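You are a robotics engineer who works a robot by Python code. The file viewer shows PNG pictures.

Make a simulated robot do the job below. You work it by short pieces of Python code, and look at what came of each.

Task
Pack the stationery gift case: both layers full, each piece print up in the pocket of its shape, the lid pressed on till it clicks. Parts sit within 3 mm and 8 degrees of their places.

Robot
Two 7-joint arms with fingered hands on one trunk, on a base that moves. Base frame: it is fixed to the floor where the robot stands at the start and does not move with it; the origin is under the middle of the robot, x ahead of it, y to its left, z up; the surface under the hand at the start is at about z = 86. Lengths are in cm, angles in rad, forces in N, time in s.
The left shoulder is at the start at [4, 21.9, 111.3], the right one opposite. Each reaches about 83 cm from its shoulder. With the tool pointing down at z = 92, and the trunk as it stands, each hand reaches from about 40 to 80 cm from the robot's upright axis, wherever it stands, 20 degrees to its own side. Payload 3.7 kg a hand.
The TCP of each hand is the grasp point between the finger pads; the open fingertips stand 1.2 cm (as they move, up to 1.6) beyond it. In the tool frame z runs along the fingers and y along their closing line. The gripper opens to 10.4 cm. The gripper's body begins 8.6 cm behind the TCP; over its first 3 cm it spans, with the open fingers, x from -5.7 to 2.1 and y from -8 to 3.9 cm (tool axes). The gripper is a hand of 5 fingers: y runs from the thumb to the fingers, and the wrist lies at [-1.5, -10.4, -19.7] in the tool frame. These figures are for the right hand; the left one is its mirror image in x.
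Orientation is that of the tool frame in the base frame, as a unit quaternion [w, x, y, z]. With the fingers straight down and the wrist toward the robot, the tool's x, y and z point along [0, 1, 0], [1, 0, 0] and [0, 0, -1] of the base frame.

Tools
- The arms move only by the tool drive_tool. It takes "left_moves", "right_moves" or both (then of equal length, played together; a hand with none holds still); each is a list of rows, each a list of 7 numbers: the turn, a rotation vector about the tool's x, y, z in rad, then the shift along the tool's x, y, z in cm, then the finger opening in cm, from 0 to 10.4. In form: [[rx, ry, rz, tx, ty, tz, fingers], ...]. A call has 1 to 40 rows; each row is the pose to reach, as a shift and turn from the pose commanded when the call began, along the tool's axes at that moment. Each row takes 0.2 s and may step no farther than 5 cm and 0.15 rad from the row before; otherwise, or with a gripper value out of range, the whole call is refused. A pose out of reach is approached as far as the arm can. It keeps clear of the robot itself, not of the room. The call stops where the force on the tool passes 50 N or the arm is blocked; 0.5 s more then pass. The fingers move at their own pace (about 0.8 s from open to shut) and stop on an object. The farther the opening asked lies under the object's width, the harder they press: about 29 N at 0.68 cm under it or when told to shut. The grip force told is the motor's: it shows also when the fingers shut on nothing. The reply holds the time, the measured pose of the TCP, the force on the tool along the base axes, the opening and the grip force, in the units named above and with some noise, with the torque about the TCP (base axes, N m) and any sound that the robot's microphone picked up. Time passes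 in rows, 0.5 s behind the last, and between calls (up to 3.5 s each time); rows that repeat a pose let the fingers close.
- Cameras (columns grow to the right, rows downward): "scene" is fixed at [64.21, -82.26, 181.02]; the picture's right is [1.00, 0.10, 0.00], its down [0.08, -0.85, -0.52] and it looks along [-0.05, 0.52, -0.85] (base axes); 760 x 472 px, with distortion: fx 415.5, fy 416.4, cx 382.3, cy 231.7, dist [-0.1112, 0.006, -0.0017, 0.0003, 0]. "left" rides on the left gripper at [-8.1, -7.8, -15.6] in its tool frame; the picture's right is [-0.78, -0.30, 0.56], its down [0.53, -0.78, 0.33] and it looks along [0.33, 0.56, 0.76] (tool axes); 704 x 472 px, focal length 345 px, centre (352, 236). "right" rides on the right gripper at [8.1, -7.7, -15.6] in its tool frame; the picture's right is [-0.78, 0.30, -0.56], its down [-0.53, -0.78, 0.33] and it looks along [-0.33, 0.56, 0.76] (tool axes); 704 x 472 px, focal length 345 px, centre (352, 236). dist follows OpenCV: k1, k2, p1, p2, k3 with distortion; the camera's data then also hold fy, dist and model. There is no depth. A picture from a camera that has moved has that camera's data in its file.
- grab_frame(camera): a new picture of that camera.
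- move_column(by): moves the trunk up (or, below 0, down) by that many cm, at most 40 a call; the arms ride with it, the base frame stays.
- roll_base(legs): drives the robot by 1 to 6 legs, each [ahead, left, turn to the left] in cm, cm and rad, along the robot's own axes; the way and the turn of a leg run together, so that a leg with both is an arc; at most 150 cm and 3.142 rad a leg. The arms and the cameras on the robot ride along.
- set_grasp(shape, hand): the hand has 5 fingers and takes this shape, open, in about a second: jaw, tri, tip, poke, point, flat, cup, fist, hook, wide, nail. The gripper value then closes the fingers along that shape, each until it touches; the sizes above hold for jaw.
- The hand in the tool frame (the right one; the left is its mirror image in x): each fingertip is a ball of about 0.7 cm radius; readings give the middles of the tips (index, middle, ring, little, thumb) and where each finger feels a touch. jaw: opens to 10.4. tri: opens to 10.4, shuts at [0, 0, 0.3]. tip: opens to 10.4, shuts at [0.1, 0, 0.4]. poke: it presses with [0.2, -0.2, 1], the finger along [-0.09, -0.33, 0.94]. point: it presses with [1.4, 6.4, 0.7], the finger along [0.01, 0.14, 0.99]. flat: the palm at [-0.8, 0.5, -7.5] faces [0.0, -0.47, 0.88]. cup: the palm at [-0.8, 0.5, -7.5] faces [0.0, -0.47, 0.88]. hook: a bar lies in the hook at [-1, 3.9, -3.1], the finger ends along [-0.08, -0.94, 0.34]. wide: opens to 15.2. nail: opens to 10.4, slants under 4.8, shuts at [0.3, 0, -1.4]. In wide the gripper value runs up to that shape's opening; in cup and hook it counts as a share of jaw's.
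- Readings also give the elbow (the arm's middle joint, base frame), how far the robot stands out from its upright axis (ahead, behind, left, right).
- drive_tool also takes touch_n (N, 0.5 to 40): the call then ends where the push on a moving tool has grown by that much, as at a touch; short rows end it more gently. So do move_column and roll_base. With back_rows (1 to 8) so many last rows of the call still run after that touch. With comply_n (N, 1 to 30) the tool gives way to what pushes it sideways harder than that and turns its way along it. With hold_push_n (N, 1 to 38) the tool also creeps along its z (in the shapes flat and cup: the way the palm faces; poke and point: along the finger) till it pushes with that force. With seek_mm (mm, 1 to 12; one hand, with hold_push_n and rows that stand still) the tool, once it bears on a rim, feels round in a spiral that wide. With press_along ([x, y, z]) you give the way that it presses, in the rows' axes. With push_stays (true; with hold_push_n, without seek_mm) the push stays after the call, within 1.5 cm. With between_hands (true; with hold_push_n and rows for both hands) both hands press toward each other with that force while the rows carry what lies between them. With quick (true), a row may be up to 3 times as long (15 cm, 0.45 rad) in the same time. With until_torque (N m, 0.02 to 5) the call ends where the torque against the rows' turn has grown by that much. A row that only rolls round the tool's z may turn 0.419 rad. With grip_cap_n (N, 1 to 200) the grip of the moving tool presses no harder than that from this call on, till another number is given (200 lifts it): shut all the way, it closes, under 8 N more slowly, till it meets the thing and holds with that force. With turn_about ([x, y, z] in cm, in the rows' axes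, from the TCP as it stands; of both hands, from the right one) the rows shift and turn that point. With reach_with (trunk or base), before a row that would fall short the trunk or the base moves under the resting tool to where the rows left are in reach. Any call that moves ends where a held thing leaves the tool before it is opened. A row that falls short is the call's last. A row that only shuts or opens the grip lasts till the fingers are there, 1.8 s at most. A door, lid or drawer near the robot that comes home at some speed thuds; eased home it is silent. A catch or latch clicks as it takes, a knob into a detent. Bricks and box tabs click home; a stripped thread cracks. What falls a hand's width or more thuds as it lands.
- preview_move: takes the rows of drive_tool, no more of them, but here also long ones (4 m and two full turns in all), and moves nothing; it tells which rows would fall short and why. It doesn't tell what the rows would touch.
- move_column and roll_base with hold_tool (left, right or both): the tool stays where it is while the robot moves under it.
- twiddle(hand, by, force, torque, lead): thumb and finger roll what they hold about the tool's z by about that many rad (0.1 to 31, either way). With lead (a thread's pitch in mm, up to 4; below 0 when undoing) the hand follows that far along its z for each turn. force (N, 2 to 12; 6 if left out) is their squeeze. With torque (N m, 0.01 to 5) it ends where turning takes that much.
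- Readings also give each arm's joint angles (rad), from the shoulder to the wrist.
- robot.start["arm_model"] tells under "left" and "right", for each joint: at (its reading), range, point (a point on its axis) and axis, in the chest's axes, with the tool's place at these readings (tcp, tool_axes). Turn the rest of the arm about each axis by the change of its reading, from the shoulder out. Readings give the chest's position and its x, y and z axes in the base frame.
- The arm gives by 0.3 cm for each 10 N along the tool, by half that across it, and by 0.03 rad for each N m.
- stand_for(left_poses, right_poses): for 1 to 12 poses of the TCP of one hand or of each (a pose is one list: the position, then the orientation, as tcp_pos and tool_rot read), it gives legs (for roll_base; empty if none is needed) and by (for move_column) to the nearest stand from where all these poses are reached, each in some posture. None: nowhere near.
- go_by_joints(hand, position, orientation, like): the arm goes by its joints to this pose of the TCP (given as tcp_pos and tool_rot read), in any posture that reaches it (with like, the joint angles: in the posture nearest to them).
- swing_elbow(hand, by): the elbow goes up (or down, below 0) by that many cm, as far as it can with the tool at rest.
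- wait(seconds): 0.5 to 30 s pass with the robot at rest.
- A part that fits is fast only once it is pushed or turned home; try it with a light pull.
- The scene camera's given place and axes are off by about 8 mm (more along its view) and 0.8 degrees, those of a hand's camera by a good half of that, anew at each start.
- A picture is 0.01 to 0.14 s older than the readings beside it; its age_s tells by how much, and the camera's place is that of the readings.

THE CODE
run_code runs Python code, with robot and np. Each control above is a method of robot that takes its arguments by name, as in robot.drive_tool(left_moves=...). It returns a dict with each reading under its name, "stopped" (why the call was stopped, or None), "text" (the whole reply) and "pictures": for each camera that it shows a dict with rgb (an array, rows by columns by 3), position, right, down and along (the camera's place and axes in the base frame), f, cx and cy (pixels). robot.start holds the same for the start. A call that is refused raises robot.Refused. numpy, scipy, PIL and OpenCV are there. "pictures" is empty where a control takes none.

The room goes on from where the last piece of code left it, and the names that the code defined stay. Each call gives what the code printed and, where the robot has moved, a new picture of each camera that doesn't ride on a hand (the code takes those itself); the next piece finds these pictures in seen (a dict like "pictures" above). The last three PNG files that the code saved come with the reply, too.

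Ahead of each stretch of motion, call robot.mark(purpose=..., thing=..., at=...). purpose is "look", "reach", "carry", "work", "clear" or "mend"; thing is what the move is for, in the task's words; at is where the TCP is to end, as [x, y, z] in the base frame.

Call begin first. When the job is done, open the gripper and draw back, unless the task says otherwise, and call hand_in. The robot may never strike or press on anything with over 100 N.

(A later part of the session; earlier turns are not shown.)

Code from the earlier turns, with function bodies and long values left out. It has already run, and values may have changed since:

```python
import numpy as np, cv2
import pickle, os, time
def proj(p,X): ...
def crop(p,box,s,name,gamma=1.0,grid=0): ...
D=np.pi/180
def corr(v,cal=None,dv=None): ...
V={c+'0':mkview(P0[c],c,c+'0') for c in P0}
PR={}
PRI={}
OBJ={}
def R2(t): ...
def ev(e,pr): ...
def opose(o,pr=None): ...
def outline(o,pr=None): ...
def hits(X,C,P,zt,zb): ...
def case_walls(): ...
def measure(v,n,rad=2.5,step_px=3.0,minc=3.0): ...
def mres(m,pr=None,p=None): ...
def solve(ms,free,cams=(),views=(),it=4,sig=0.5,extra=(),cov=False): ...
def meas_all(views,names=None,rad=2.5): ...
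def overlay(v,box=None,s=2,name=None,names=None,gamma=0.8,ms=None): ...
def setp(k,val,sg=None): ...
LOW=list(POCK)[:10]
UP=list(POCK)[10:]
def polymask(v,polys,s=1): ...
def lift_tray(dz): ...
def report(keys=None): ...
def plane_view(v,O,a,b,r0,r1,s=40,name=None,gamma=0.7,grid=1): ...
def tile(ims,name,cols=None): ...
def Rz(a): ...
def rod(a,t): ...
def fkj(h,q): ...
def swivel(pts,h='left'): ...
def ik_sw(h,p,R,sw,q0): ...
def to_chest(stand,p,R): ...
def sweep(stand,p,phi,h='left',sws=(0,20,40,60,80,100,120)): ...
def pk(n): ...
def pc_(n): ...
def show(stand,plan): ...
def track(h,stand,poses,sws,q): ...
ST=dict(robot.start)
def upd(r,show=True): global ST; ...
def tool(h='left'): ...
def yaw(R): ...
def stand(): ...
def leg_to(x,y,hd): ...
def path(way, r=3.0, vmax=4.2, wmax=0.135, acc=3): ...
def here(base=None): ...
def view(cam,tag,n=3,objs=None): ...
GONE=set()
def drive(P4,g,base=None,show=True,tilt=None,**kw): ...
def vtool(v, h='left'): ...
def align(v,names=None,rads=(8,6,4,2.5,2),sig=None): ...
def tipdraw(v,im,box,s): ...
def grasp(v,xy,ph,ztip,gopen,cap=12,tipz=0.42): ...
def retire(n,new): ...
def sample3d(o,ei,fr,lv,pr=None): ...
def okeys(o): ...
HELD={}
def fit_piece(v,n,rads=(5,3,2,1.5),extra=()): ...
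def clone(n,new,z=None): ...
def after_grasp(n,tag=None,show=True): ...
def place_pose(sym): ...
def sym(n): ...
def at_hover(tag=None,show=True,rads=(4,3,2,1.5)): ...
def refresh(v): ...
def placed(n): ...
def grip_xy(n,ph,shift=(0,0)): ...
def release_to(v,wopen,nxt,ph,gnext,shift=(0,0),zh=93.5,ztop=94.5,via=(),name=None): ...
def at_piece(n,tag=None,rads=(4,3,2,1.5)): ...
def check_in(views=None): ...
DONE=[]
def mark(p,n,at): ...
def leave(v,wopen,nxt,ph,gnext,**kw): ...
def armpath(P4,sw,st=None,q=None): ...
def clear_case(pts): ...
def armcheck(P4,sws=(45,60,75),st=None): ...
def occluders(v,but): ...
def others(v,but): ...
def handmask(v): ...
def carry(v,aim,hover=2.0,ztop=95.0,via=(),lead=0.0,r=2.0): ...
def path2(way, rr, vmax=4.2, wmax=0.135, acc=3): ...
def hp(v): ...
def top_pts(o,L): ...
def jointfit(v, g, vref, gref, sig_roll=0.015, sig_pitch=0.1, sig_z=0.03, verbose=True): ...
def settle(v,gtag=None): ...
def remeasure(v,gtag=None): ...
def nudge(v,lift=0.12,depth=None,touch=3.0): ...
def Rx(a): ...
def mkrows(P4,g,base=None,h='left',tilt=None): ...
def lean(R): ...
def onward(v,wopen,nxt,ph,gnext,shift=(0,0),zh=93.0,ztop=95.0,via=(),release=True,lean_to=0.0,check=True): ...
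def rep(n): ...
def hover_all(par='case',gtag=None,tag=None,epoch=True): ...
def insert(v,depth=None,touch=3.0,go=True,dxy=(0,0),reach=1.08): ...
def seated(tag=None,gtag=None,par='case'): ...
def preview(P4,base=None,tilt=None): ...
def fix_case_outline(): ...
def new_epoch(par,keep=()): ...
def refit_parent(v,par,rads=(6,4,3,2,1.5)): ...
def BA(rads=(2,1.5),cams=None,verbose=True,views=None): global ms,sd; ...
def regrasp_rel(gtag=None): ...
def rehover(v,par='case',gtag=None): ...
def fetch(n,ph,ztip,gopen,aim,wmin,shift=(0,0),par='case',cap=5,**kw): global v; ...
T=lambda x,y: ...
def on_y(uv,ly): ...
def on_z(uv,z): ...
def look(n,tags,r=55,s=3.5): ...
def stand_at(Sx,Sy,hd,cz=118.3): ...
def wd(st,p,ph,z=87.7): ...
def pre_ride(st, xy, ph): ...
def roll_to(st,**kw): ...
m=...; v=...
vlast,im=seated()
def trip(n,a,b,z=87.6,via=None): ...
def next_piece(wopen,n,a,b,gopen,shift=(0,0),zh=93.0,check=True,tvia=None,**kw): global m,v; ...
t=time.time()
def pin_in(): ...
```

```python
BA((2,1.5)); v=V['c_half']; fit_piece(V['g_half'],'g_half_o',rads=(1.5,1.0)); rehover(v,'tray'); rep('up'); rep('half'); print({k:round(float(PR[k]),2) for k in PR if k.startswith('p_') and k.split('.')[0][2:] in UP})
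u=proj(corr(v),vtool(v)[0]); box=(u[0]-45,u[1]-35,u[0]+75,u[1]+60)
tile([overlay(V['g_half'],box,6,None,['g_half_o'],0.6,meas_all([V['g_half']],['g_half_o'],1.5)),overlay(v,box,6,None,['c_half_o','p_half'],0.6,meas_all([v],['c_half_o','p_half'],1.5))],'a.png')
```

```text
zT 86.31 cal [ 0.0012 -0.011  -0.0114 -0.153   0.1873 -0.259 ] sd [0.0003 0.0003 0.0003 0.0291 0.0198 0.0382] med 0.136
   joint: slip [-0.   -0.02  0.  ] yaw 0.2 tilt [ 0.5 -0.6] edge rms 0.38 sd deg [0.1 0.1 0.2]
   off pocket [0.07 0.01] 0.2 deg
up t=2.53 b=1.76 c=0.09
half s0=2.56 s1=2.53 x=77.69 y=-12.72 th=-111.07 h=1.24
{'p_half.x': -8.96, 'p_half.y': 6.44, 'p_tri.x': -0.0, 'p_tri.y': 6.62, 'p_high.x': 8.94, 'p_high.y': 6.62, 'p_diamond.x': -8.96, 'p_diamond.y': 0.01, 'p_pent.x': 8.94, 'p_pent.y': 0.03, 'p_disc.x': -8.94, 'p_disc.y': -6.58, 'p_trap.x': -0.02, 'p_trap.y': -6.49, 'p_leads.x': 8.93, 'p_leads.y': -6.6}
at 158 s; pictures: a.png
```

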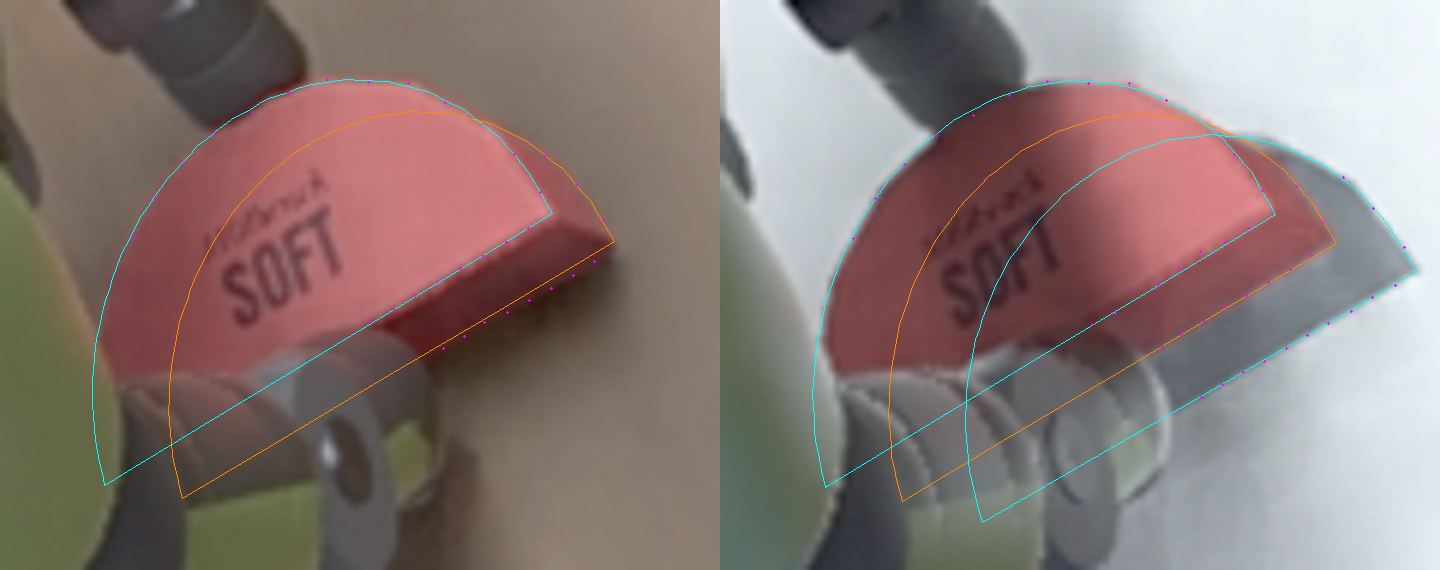

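```python
insert(V['c_half'],touch=2.5); vlast,im=seated(par='tray'); im.save('a.png')
```

```text
insert: corr [-0.08 -0.01] -0.2 deg depth 0.25 aim [ 36.85 -52.68  89.92]
t=159.8 stop=None tcp=[ 36.94 -52.51  89.89] yaw=-99.4 F=[0.4, 0.1, 0.0] w=2.07 gf=5.0 elbow=[55.1, -17.35, 104.01] {'left_touch': [[0.08, 1.17, 0.39], None, None, None, [0.06, -1.35, 0.29]], "left joints allow a turn about the tool's z of": [3.491, -2.269]}
   joint: slip [-0.01  0.   -0.  ] yaw -0.3 tilt [ 0.1 -0.1] edge rms 0.36 sd deg [0.2 0.1 0.2]
seated: tool [ 36.81 -52.66  89.95] dv [ 0.02 -0.13  0.02] depth 0.21 off pocket [-0.04  0.02] -0.2 deg
at 160 s; pictures: scene, a.png
```

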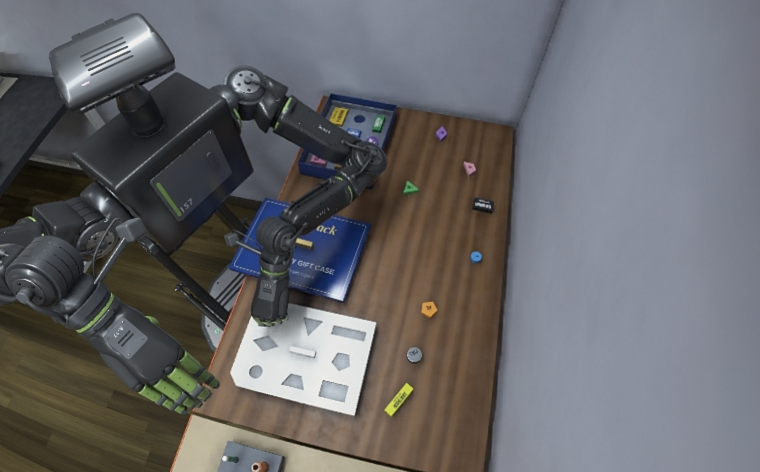

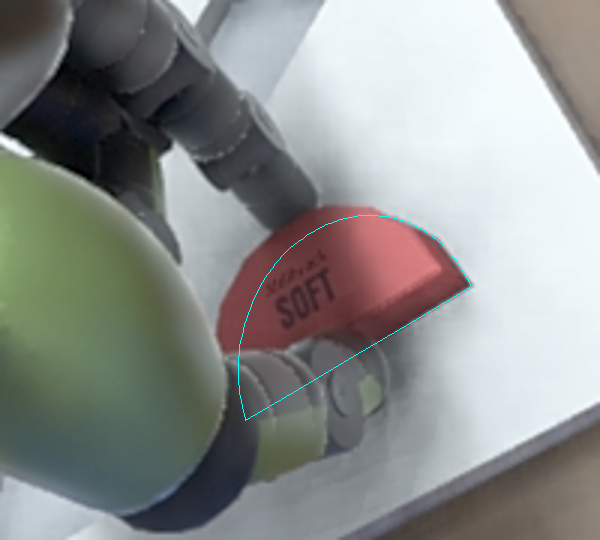

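```python
def incase(n):
    l=np.array([PR[f'p_{n}.x'],PR[f'p_{n}.y']]); return np.array([PR['case.x'],PR['case.y']])+R2(PR['case.th'])@(np.array([-0.1,0.1])+R2(np.pi/2)@l)
cc=np.array([47.65,4.55])
todo=[('pins',pc_('pins'),-45,pk('pins'),-10),('tray',[45,-60],-97.6,cc,-9.7),('high',pc_('high'),-36,incase('high'),-9.7),('pent',pc_('pent'),-43,incase('pent'),-46),('disc',pc_('disc'),-15,incase('disc'),-30),('leads',pc_('leads'),-9,incase('leads'),80),('trap',pc_('trap'),17.3,incase('trap'),-190),('diamond',pc_('diamond'),27,incase('diamond'),21),('diamond',pc_('diamond'),-35,incase('diamond'),-41),('tri',pc_('tri'),-12,incase('tri'),-10),('tri',pc_('tri'),-72,incase('tri'),-70),('lid',[40,-33.3],-101.5,cc,-9.7)]
for Sx,Sy in((20,-17),(21,-19),(20,-20),(22,-18)):
    st=stand_at(Sx,Sy,-15); print((Sx,Sy),np.round(st[:2],1),' '.join('%s %.1f/%.1f'%(n,wd(st,a,pa),wd(st,b,pb,91)) for n,a,pa,b,pb in todo))
```

```text
(20, -17) [ 10.5 -37.3] pins 55.6/40.5 tray 44.5/31.4 high 60.0/37.6 pent 52.3/45.7 disc 57.2/31.3 leads 58.6/38.4 trap 56.4/47.9 diamond 52.8/20.5 diamond 60.3/29.2 tri 39.5/29.1 tri 48.9/38.7 lid 26.7/31.4
(21, -19) [ 11.5 -39.3] pins 53.7/41.8 tray 42.4/32.4 high 57.9/39.1 pent 50.6/47.0 disc 55.9/31.8 leads 57.8/38.6 trap 55.9/47.7 diamond 52.9/20.8 diamond 60.7/30.0 tri 39.1/30.6 tri 48.7/39.9 lid 25.4/32.4
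(20, -20) [ 10.5 -40.3] pins 53.9/43.1 tray 42.3/33.8 high 57.9/40.4 pent 51.2/48.3 disc 56.7/33.1 leads 58.9/40.0 trap 57.1/49.0 diamond 54.3/22.1 diamond 62.0/31.4 tri 40.4/31.8 tri 50.0/41.3 lid 26.2/33.8
(22, -18) [ 12.5 -38.3] pins 53.5/40.5 tray 42.5/31.1 high 58.0/37.9 pent 50.2/45.6 disc 55.1/30.4 leads 56.7/37.3 trap 54.7/46.4 diamond 51.6/19.5 diamond 59.3/28.7 tri 37.9/29.3 tri 47.5/38.6 lid 24.7/31.1
at 160 s; pictures: none, as the robot has not moved
```

```python
M=stand_at(21,-18,-12); print(M)
q,ph=pre_ride(M,pc_('pins'),-45); print(q,ph)
P4,g,base,tl=onward(vlast,3.0,q,ph,4.8,zh=94.5,ztop=95.0)
if preview(P4,base):
    mark('reach','pins',[*pc_('pins'),87.7]); drive(P4,g,base,tilt=tl); placed('half'); HELD.clear(); print(ST['left_joint angles'])
    roll_to(M); print(stand())
    v,m=at_piece('pins'); overlay(v,None,1.6,'a.png',ms=m)
```

```text
(np.float64(12.600771574606563), np.float64(-38.75729900199116), -0.20943951023931956, 118.3)
[ 61.43138154 -63.90463929] -63.080284244368215
preview: every row is in reach
t=163.2 stop=None tcp=[ 61.61 -63.86  94.28] yaw=-63.3 F=[-0.1, 0.1, -1.2] w=4.73 gf=0.0 elbow=[54.28, -24.63, 110.11] {"left joints allow a turn about the tool's z of": [0.873, -1.396]}
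[1.29, 0.105, -1.227, 1.173, 0.922, -1.148, 0.442]
t=165.2 stop=None tcp=[ 70.36 -57.85  94.19] yaw=-45.2 F=[-0.1, -1.4, -0.3] w=4.73 gf=0.1 elbow=[51.56, -23.0, 109.92] 
(12.8, -38.97, -0.205, 118.16)
over pins : tool [ 70.33 -57.85  94.3 ] dv [0.06 0.05 0.01] piece [ 70.08 -57.97] 0.0 change [ 0.   -0.02] 0.0 rms 0.24 n=48 swivel 66
at 165 s; pictures: scene, a.png
```

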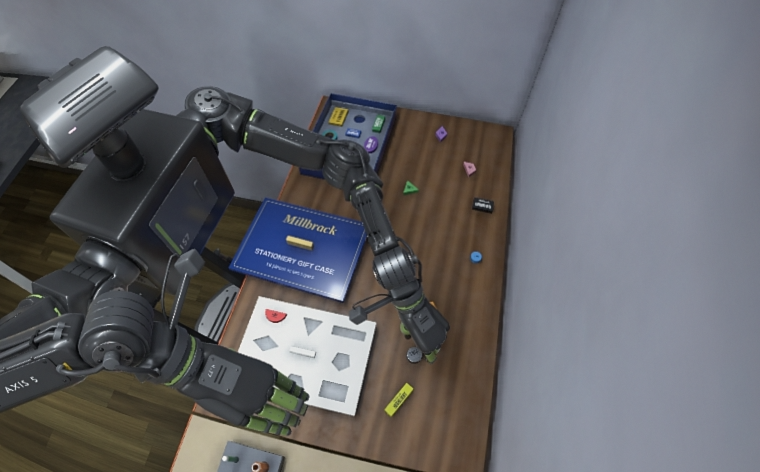

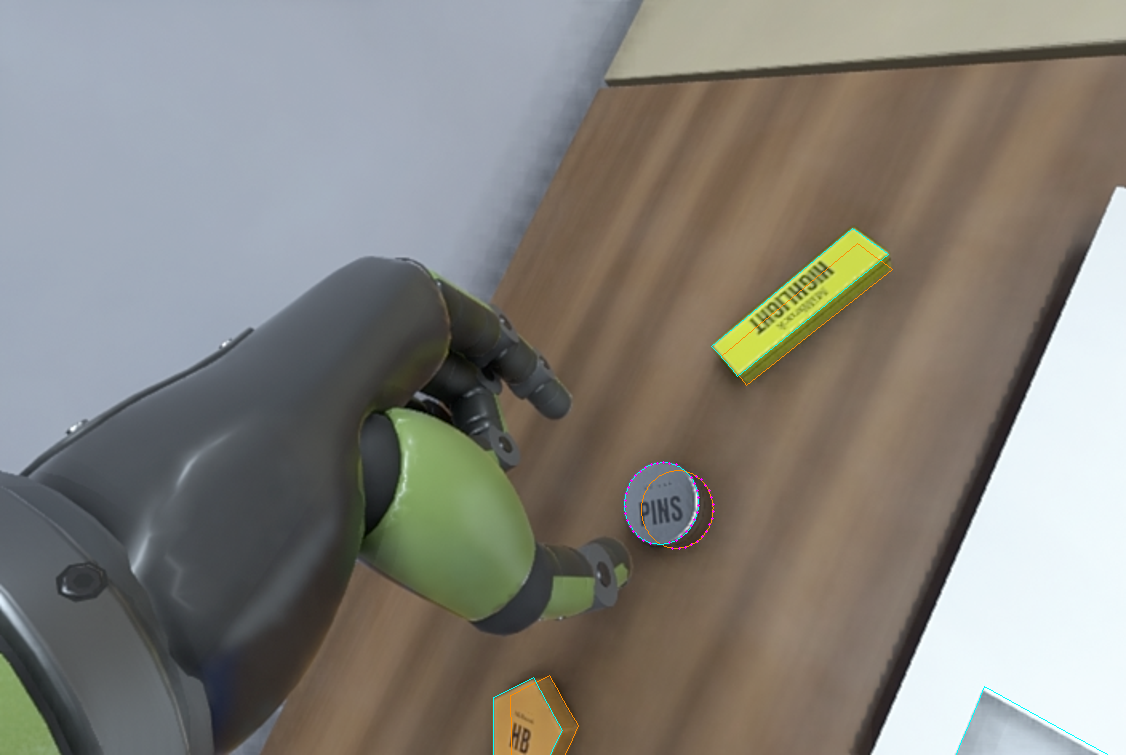

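```python
base=vtool(V['h_pins']); VIA=[[62,-5,95,-25*D]]
if preview(np.vstack([here(base),trip('pins',-45,-10,via=VIA)]),base):
    fetch('pins',-45*D,1.05,4.8,-10,2.9,via=VIA,lead=1.0)
```

```text
preview: every row is in reach
t=167.7 stop=None tcp=[ 70.01 -57.91  87.72] yaw=-45.2 F=[0.2, -0.3, 0.2] w=3.07 gf=5.1 elbow=[50.22, -22.98, 106.7] {'left_mean force': [-0.21, -0.26, 0.18], 'left_touch': [[0.06, 1.51, 0.41], None, None, None, [-0.11, -1.94, 0.24]], "left joints allow a turn about the tool's z of": [0.873, -1.396]}
aim [ 70.08 -57.97  87.72  -0.79] tips [0.0, 1.99, 0.4] [-0.05, -2.48, 0.27]
grasp: tool [ 70.08 -57.93  87.69] moved [-0.12  0.21] turned 0.0 rel [ 0.03 -0.21  1.38] dth 45.1 rms 0.37 n=34
t=173.9 stop=None tcp=[49.41 14.38 90.21] yaw=-9.8 F=[0.6, 0.1, -0.7] w=2.84 gf=4.9 elbow=[14.18, 12.55, 124.15] {'left_touch': [[0.08, 1.6, 0.42], None, None, None, [-0.01, -1.93, 0.24]], "left joints allow a turn about the tool's z of": [2.793, -0.175]}
[1.15, 2.093, -1.682, 1.808, 2.063, -0.464, -0.585]
case moved [-0.01  0.   -0.15] dv [-0.001  0.001 -0.001 -0.06  -0.004 -0.085]
   joint: slip [-0.02  0.03  0.  ] yaw -0.0 tilt [ 0.1 -0.6] edge rms 0.40 sd deg [0.4 0.3]
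   pocket edge n=11 mean 0.03 rms 0.19
   tool [49.49 14.27 90.11] off pocket [-0.09 -0.18] 0.0 deg depth -1.28
at 174 s; pictures: scene, a.png
```

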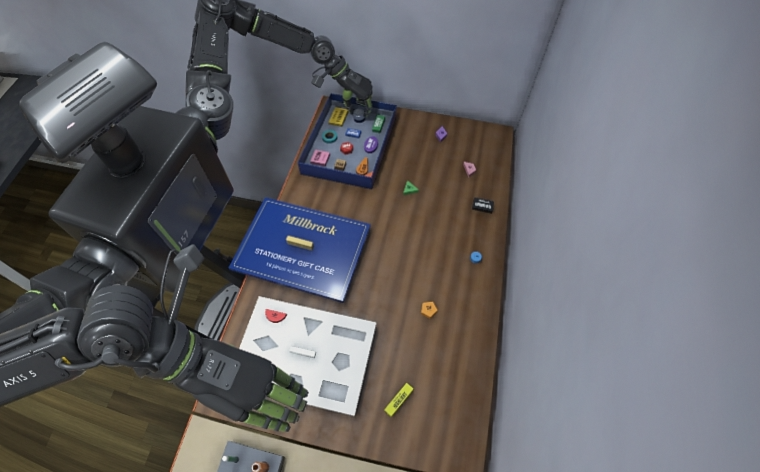

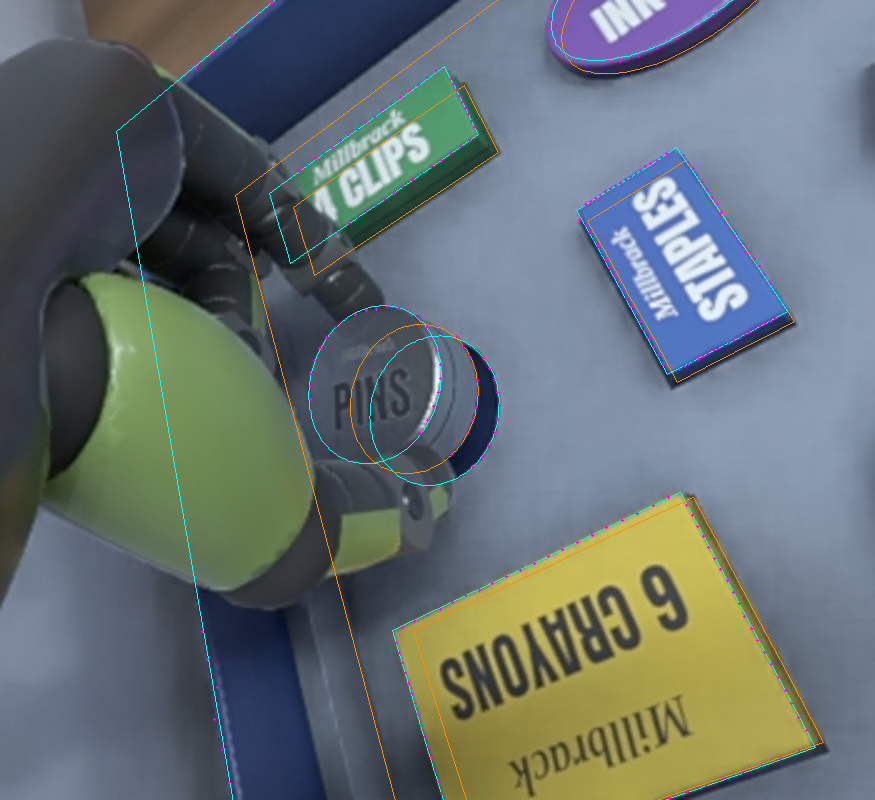

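```python
v=V['c_pins']; u=proj(corr(v),vtool(v)[0]); box=(u[0]-45,u[1]-45,u[0]+60,u[1]+55)
tile([overlay(V['g_pins'],box,6,None,['g_pins_o'],0.6,meas_all([V['g_pins']],['g_pins_o'],1.5)),overlay(v,box,6,None,['c_pins_o','p_pins'],0.6,meas_all([v],['c_pins_o','p_pins'],1.5))],'a.png'); rep('pins')
```

```text
pins s0=1.74 x=70.08 y=-57.97 h=1.66
at 174 s; pictures: a.png
```

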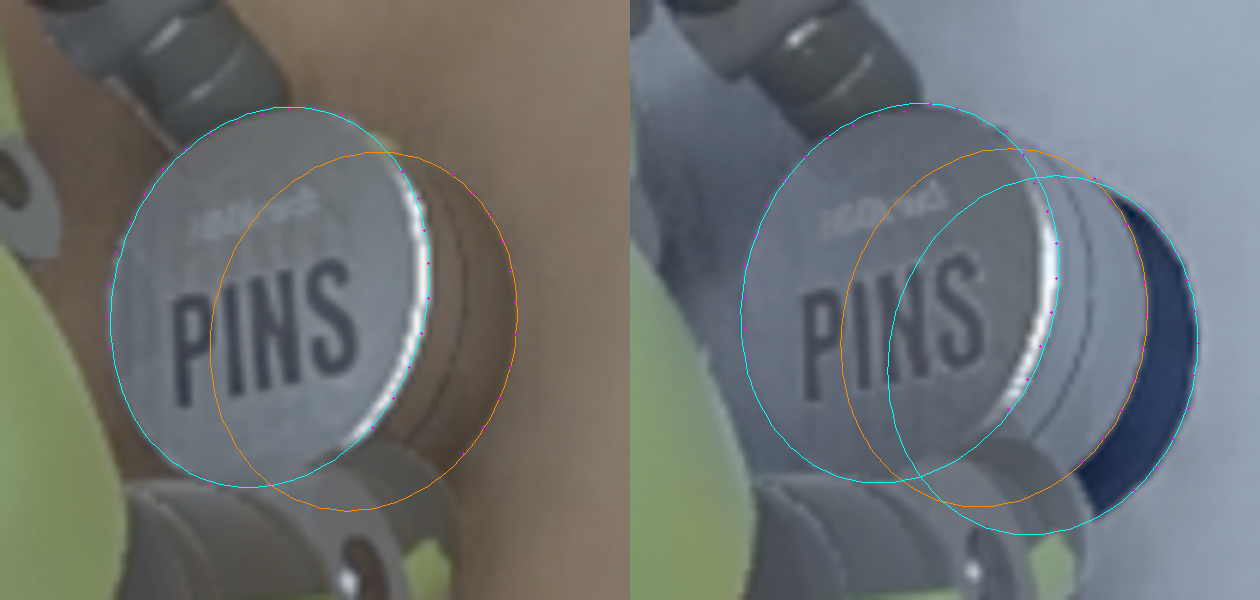

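```python
insert(V['c_pins']); vlast,im=seated(); im.save('a.png')
```

```text
insert: corr [0.09 0.18] 0.0 deg depth 0.30 aim [49.58 14.45 88.53]
t=175.5 stop=None tcp=[49.57 14.53 88.72] yaw=-9.8 F=[0.4, 0.4, 0.1] w=2.84 gf=5.2 elbow=[14.74, 12.5, 123.55] {'left_touch': [[0.12, 1.59, 0.43], None, None, None, [-0.01, -1.92, 0.28]], "left joints allow a turn about the tool's z of": [2.793, -0.175]}
   joint: slip [-0.02 -0.    0.  ] yaw -0.0 tilt [ 0.2 -1. ] edge rms 0.48 sd deg [0.5 0.3]
seated: tool [49.53 14.5  88.57] dv [ 0.   -0.04  0.05] depth 0.26 off pocket [-0.05  0.03] 0.0 deg
at 175 s; pictures: scene, a.png
```

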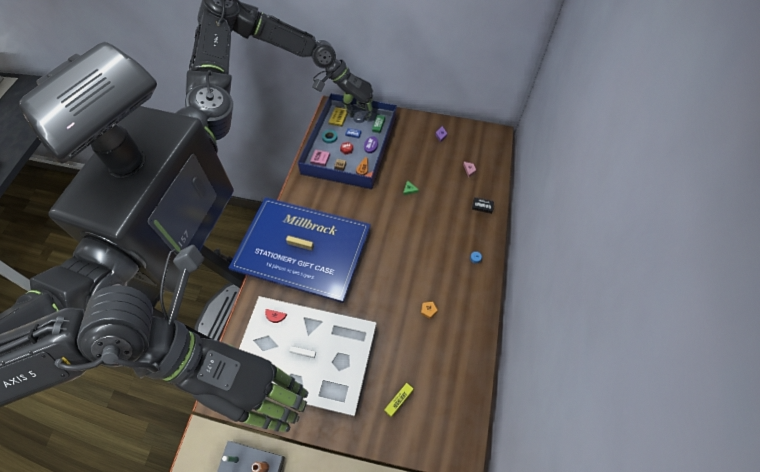

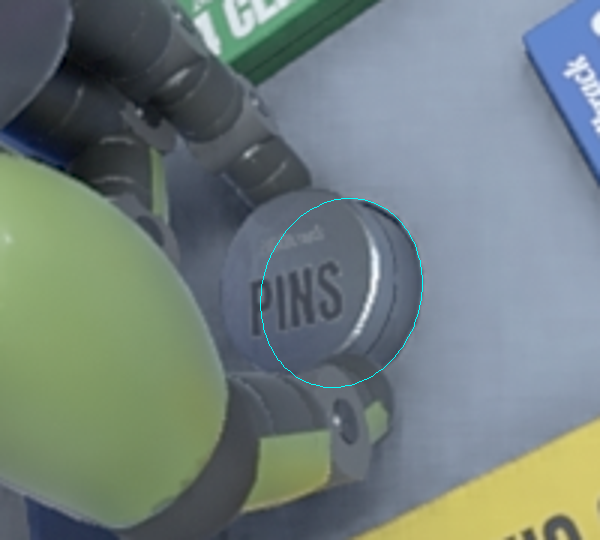

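```python
P4,g,base,tl=onward(vlast,3.9,[52,10],-22,3.9,zh=101.0,ztop=97.0)
mark('reach','upper tray',[45,-60,90]); drive(P4,g,base,tilt=tl); placed('pins'); HELD.clear()
v=view('left','low_done',5); handmask(v); new_epoch('case',keep=('low_done',)); refit_parent(v,'case',rads=(3,2,1.5))
overlay(v,None,2,'a.png',[k for k in v['objs'] if k.startswith('in_')])
```

```text
t=177.6 stop=None tcp=[ 52.03  10.12 100.98] yaw=-22.2 F=[1.2, -0.1, 0.3] w=3.89 gf=0.0 elbow=[14.27, 12.14, 125.45] {"left joints allow a turn about the tool's z of": [1.571, -0.524]}
case moved [0.03 0.01 0.08] dv [-0.001  0.     0.    -0.062  0.025 -0.109]
at 178 s; pictures: scene, a.png
```

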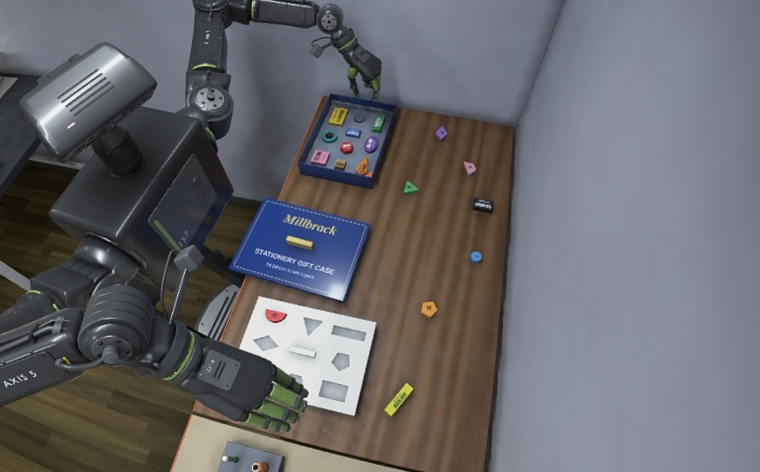

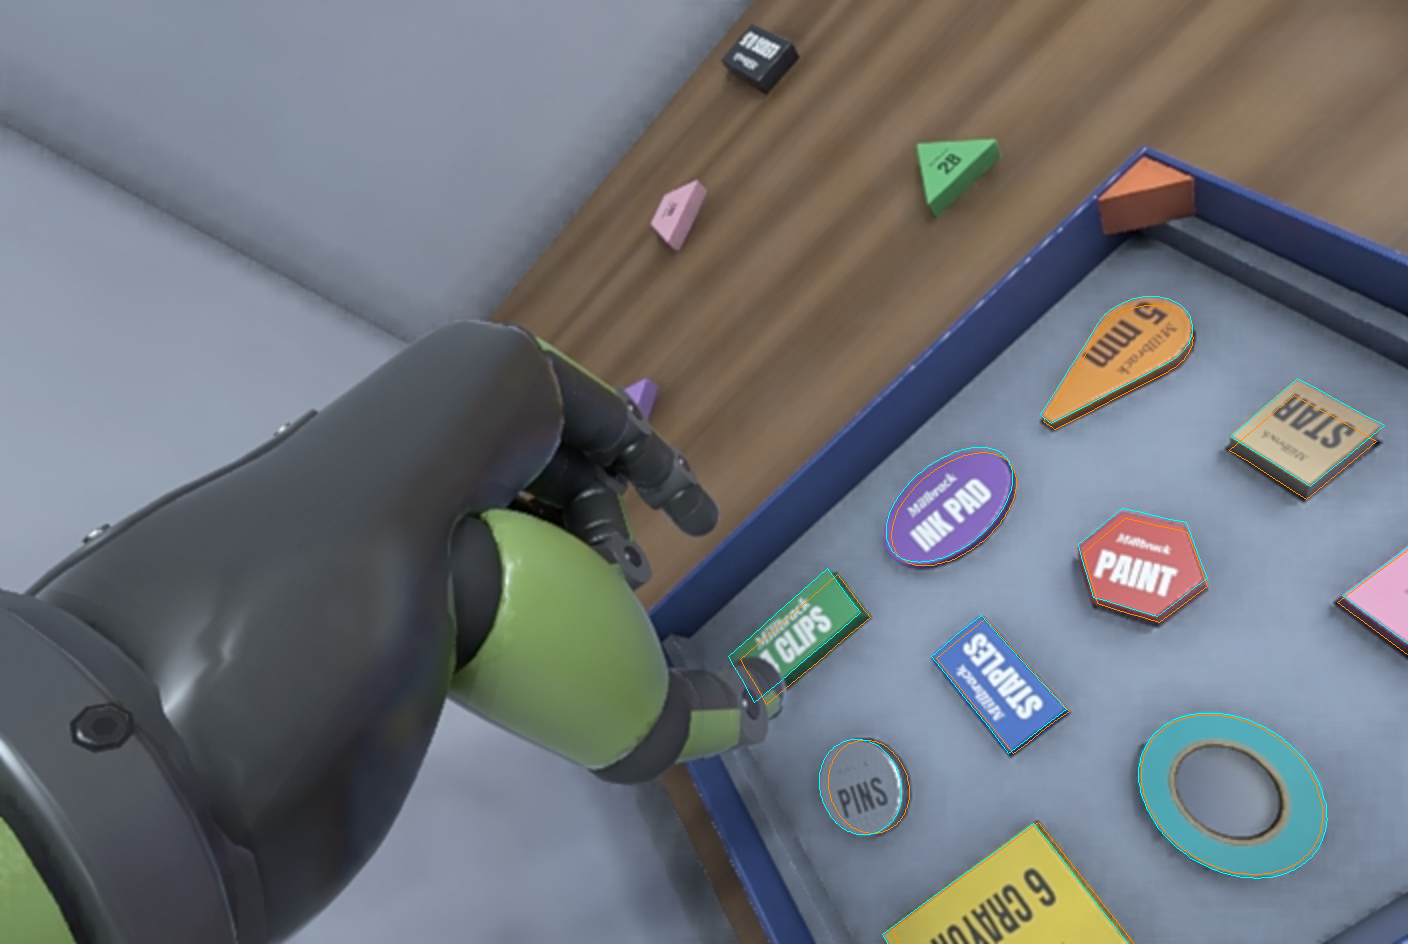

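```python
def check_in(names=None):
    for n in names or DONE:
        k='in_'+n; po=OBJ['p_'+n]; PRI[k+'.dz']=(0,0.3)
        for a in 'xy': PRI[k+'.'+a]=(ev(po[a],PR),0.3)
        for rad in(3,2,1.5):
            m=[x for v in V.values() if v['cam']!='scene' for x in meas_all([v],[q for q in v['objs'] if q.split('@')[0]==k],rad)]
            if m: s=solve(m,[q for q in(k+'.x',k+'.y',k+'.th',k+'.dz') if q in PR],sig=rad/4,cov=True)
        if m: print(n,'in pocket: dx %.2f dy %.2f dth %.1f dz %.2f +-%.2f (%d views)'%(PR[k+'.x']-ev(po['x'],PR),PR[k+'.y']-ev(po['y'],PR),(PR.get(k+'.th',po['th'])-po['th'])/D,PR[k+'.dz'],s[k+'.dz'],len(m)))
    pin_in()
check_in(LOW)
def local_view(v,par,z,r0,r1,s=60,gamma=0.6):
    k=[n for n in v['objs'] if n.split('@')[0]==par][0]; px,py,pt=[ev(q,PR) for q in OBJ[k]['par']]
    return plane_view(v,[px,py,PR['zT']+z],[np.cos(pt),np.sin(pt),0],[np.sin(pt),-np.cos(pt),0],r0,r1,s,None,gamma)
h=PR['case.h']; print(h,PR['caseo.x'],PR['caseo.y'],PR['case.s0'],PR['case.s1'])
tile([local_view(V['g_star'],'case',h,(7,12),(10.5,15.5),80),local_view(V['c_tear'],'case',h,(7,12),(10.5,15.5),80),local_view(V['low_done'],'case',h,(7,12),(10.5,15.5),80),
 local_view(V['c_notes'],'case',h,(-12,-7),(10.5,15.5),80),local_view(V['c_tape'],'case',h,(-12,-7),(10.5,15.5),80),local_view(V['c_clips'],'case',h,(7,12),(-15.5,-10.5),80),local_view(V['c_crayons'],'case',h,(7,12),(-15.5,-10.5),80),local_view(V['c_paint'],'case',h,(7,12),(10.5,15.5),80)],'a.png',4)
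```

```text
crayons in pocket: dx -0.01 dy -0.08 dth 0.7 dz -0.01 +-0.01 (3 views)
pins in pocket: dx -0.02 dy 0.04 dth 0.0 dz -0.13 +-0.22 (1 views)
clips in pocket: dx -0.02 dy -0.06 dth -0.2 dz 0.06 +-0.01 (5 views)
staples in pocket: dx -0.01 dy -0.11 dth 0.4 dz 0.06 +-0.01 (6 views)
tape in pocket: dx 0.04 dy -0.05 dth 0.0 dz -0.00 +-0.01 (6 views)
ink in pocket: dx -0.03 dy 0.09 dth -0.6 dz 0.02 +-0.04 (2 views)
paint in pocket: dx 0.05 dy -0.11 dth 2.5 dz -0.12 +-0.02 (3 views)
notes in pocket: dx 0.05 dy -0.05 dth 0.7 dz 0.01 +-0.01 (3 views)
star in pocket: dx 0.02 dy 0.01 dth 1.6 dz 0.02 +-0.01 (6 views)
tear in pocket: dx 0.05 dy -0.06 dth 1.2 dz 0.06 +-0.01 (7 views)
5.240531004322233 -0.1289178599305919 0.21379336287621165 21.678927064498406 29.608648429097915
at 178 s; pictures: a.png
```

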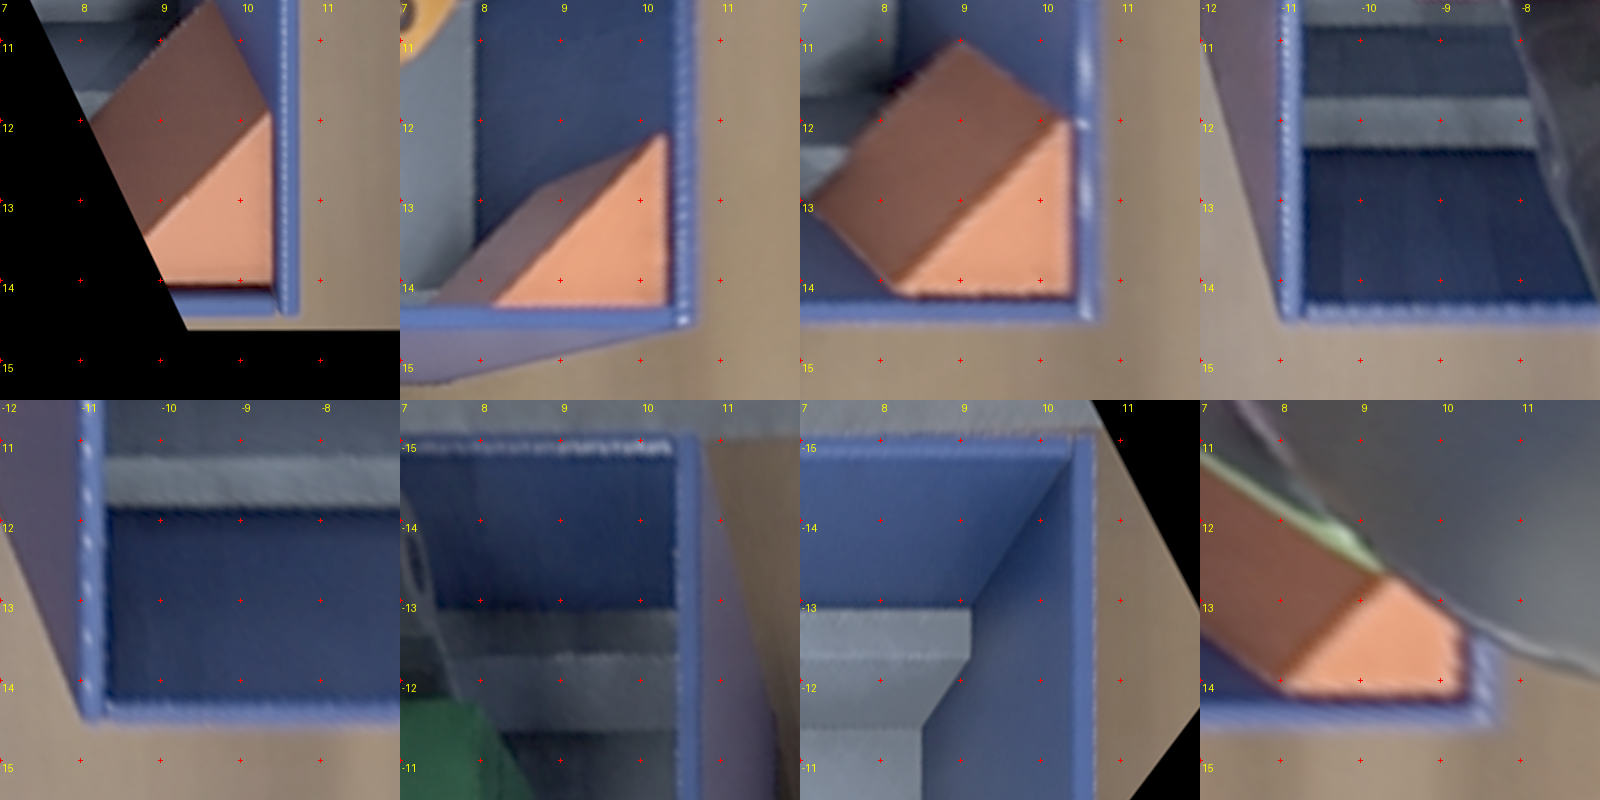

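```python
vr=view('right','right2',5); vr['mask']=V['right0']['mask']; del V['right2']
OBJ['thandle']=dict(kind='rect',s=[setp('th.s0',6,0.5),setp('th.s1',1.2,0.3)],x=setp('th.x',0,0.1),y=setp('th.y',0,0.1),th=0,par=('tray.x','tray.y','tray.th'),zt=['zT','up.t',setp('th.h',1.4,0.5)],zb=['zT','up.t']); GONE.add('thandle')
OBJ['lid'].update(par=('lid.x','lid.y','lid.th'),x=0,y=0,th=0)
OBJ['lhandle']=dict(kind='rect',s=[setp('lh.s0',7,0.5),setp('lh.s1',1.4,0.3)],x=setp('lh.x',0,0.1),y=setp('lh.y',0,0.1),th=0,par=('lid.x','lid.y','lid.th'),zt=['zT','lid.h',setp('lh.h',1.5,0.5)],zb=['zT','lid.h']); GONE.add('lhandle')
def lk(v,n,r,s):
    P,zt,zb=outline(OBJ[n]); u=proj(corr(v),np.r_[P.mean(0),zt]); return overlay(v,(u[0]-r,u[1]-r,u[0]+r,u[1]+r),s,None,[n],gamma=1.3)
tile([lk(V['right1'],'thandle',40,5),lk(V['right0'],'thandle',40,5),lk(V['scene0'],'thandle',20,10),lk(vr,'thandle',40,5),lk(V['right0'],'lhandle',50,4),lk(V['scene0'],'lhandle',20,10),lk(vr,'lhandle',50,4)],'a.png',4); rep('lid')
overlay(vr,None,1.5,'b.png',['lid','tray'])
```

```text
lid s0=29.55 s1=21.77 x=40.05 y=-33.36 th=-11.35 h=2.59
at 178 s; pictures: a.png, b.png
```

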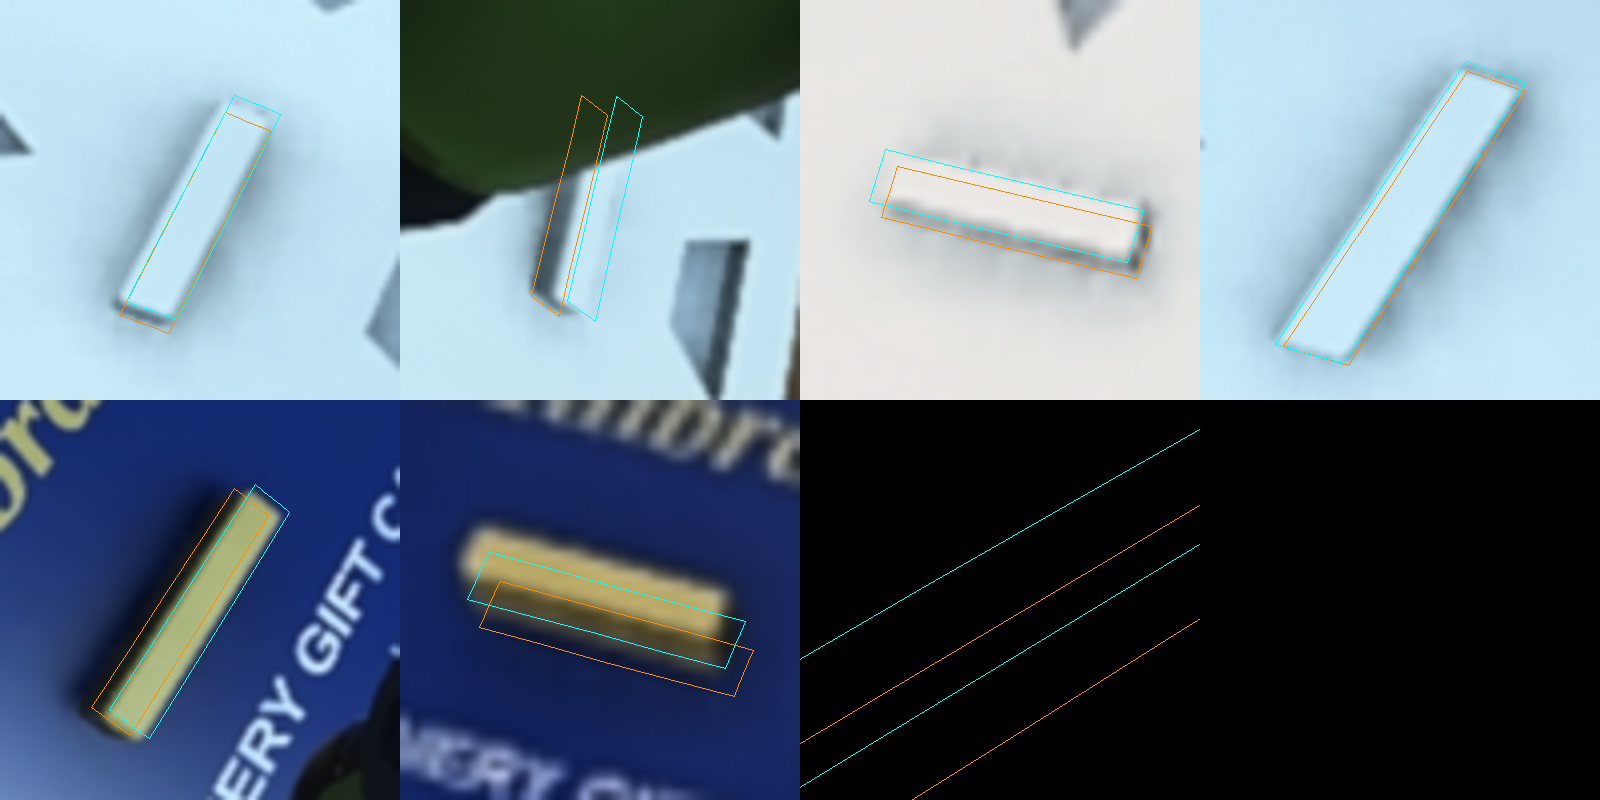

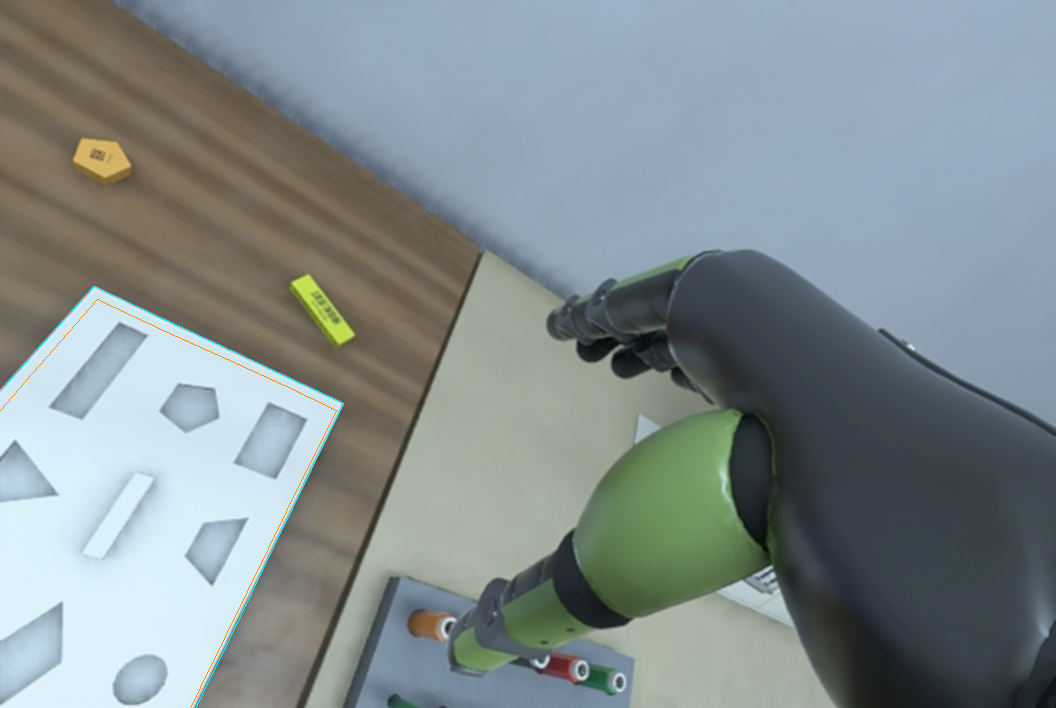

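```python
upd(robot.set_grasp(shape='tri',hand='left')); print(ST['left_fingertips'])
base=vtool(V['low_done']); c,th=opose(OBJ['thandle'])
P4=path2([here(base),[58,-25,98.5,-60*D],[*c,95,th-np.pi/2]],[8]); 
Pt=path2([[*c,90,th-np.pi/2],[*c,97,th-np.pi/2],[60,-30,98,-55*D],[47.65,4.5,97,-9.7*D],[47.65,4.5,91,-9.7*D]],[2,8,2])
if preview(np.vstack([P4[::2],P4[-1],Pt[::2]]),base):
    drive(P4,2.8,base); print(ST['left_fingertips'],ST['left_joint angles'])
    v=view('left','h_tray',5); handmask(v); new_epoch('tray',keep=('h_tray',)); refit_parent(v,'tray',rads=(4,3,2,1.5)); overlay(v,None,2,'a.png',v['objs']+['thandle'],gamma=1.2)
```

```text
t=178.5 stop=None tcp=[ 52.03  10.14 100.93] yaw=-22.2 F=[-0.6, -0.1, 0.4] w=9.33 gf=0.1 elbow=[14.27, 12.14, 125.45] 
[[-0.81, 5.84, 0.29], [0.97, 5.41, 0.44], [2.45, -0.72, -5.51], [3.67, -0.79, -6.18], [0.05, -5.78, 0.23]]
preview: every row is in reach
t=184.1 stop=None tcp=[ 45.2  -60.1   95.39] yaw=-97.1 F=[0.1, -0.4, -0.4] w=2.98 gf=0.0 elbow=[50.9, -21.41, 107.5] {"left joints allow a turn about the tool's z of": [1.92, -2.443]}
[[-0.85, 2.06, 0.38], [0.88, 2.11, 0.3], [2.45, -0.72, -5.51], [3.55, -0.82, -6.15], [0.01, -2.05, 0.18]] [1.204, 0.152, -1.281, 1.787, 1.222, -1.21, 0.049]
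tray moved [ 0.07  0.18 -0.08] dv [-0.001 -0.     0.    -0.032 -0.013 -0.044]
at 184 s; pictures: scene, a.png
```

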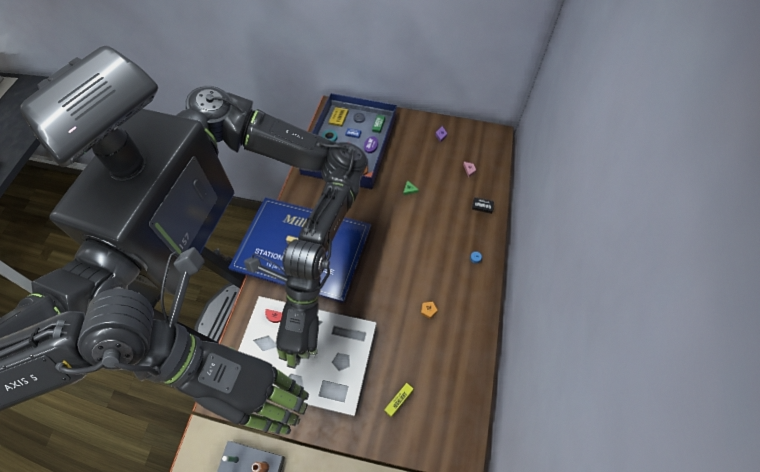

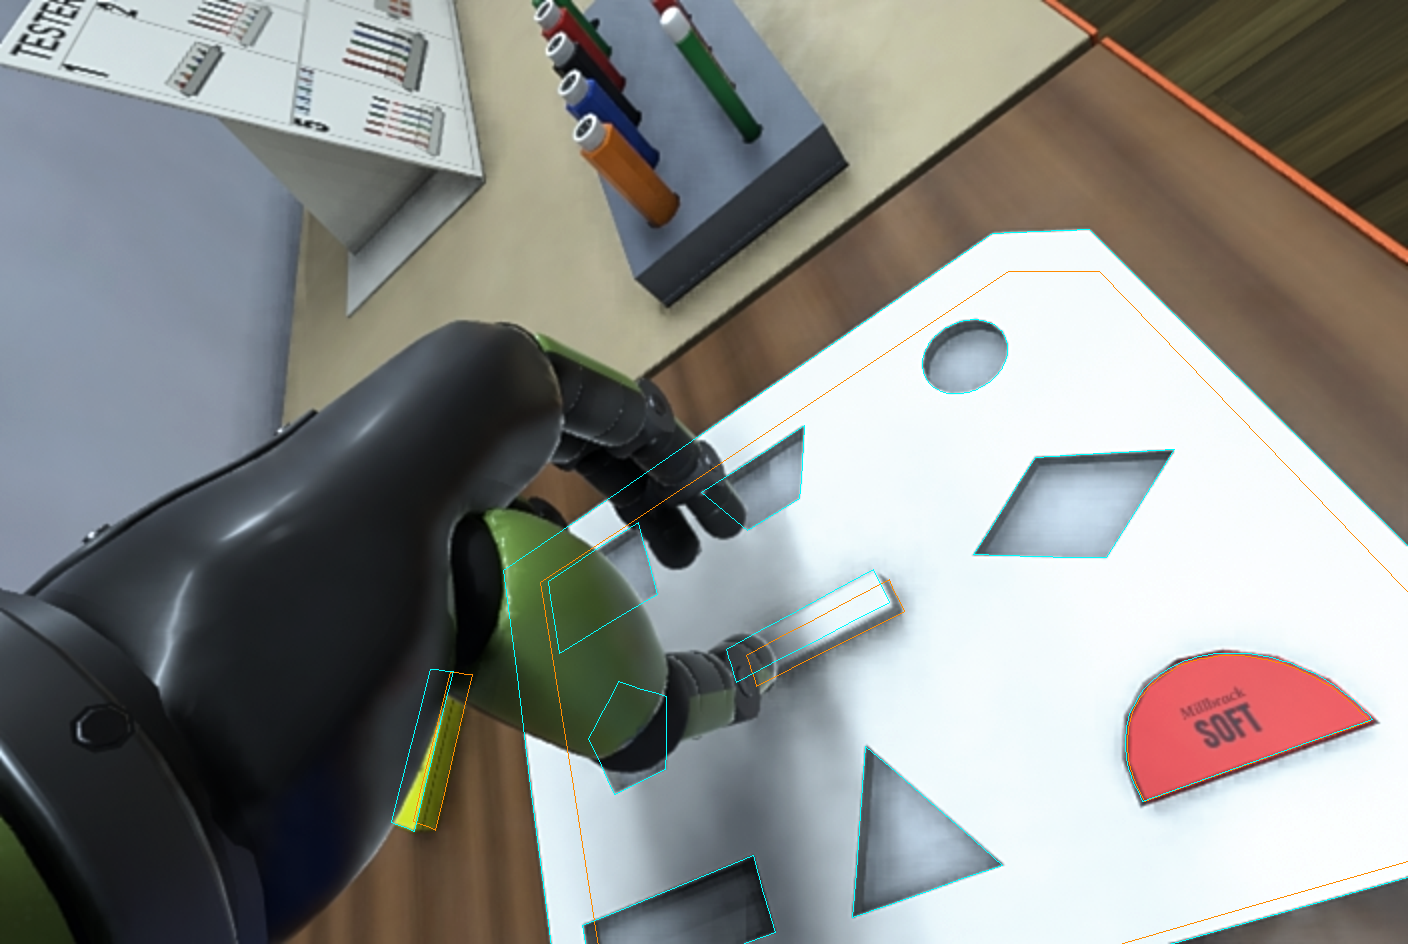

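```python
v=V['h_tray']; PR['th.h']=1.05; PRI['th.x']=(0,0.02); PRI['th.y']=(0,0.02)
v['objs'].append('thandle')
for rad in(3,2,1.5): m=meas_all([v],['thandle'],rad); s=solve(m,['th.s0','th.s1','th.h'],sig=rad/4,cov=True)
print({k:(round(PR[k],2),round(s[k],2)) for k in s})
for t in V:
    if V[t]['cam']!='left': V[t].setdefault('skip',[]).extend([n for n in V[t]['objs'] if n.split('@')[0]=='tray'])
BA((2,1.5)); rep('tray'); rep('up'); check_in(['half'])
u=proj(corr(v),np.r_[opose(OBJ['thandle'])[0],89.5]); box=(u[0]-55,u[1]-40,u[0]+55,u[1]+40)
tile([crop(v,tuple(int(a) for a in box),7,None,1.5),overlay(v,box,7,None,['thandle'],1.5,m)],'a.png')
```

```text
{'th.s0': (np.float64(5.97), np.float64(0.03)), 'th.s1': (np.float64(1.32), np.float64(0.01)), 'th.h': (np.float64(1.02), np.float64(0.02))}
zT 86.31 cal [ 0.0012 -0.011  -0.0115 -0.162   0.1954 -0.2631] sd [0.0003 0.0003 0.0003 0.0289 0.0195 0.0379] med 0.14
tray x=45.09 y=-60.00 th=-7.54 s0=29.06 s1=21.07 s2=2.33
up t=2.52 b=1.75 c=0.09
half in pocket: dx -0.01 dy 0.05 dth -0.9 dz 0.31 +-0.17 (1 views)
at 184 s; pictures: a.png
```

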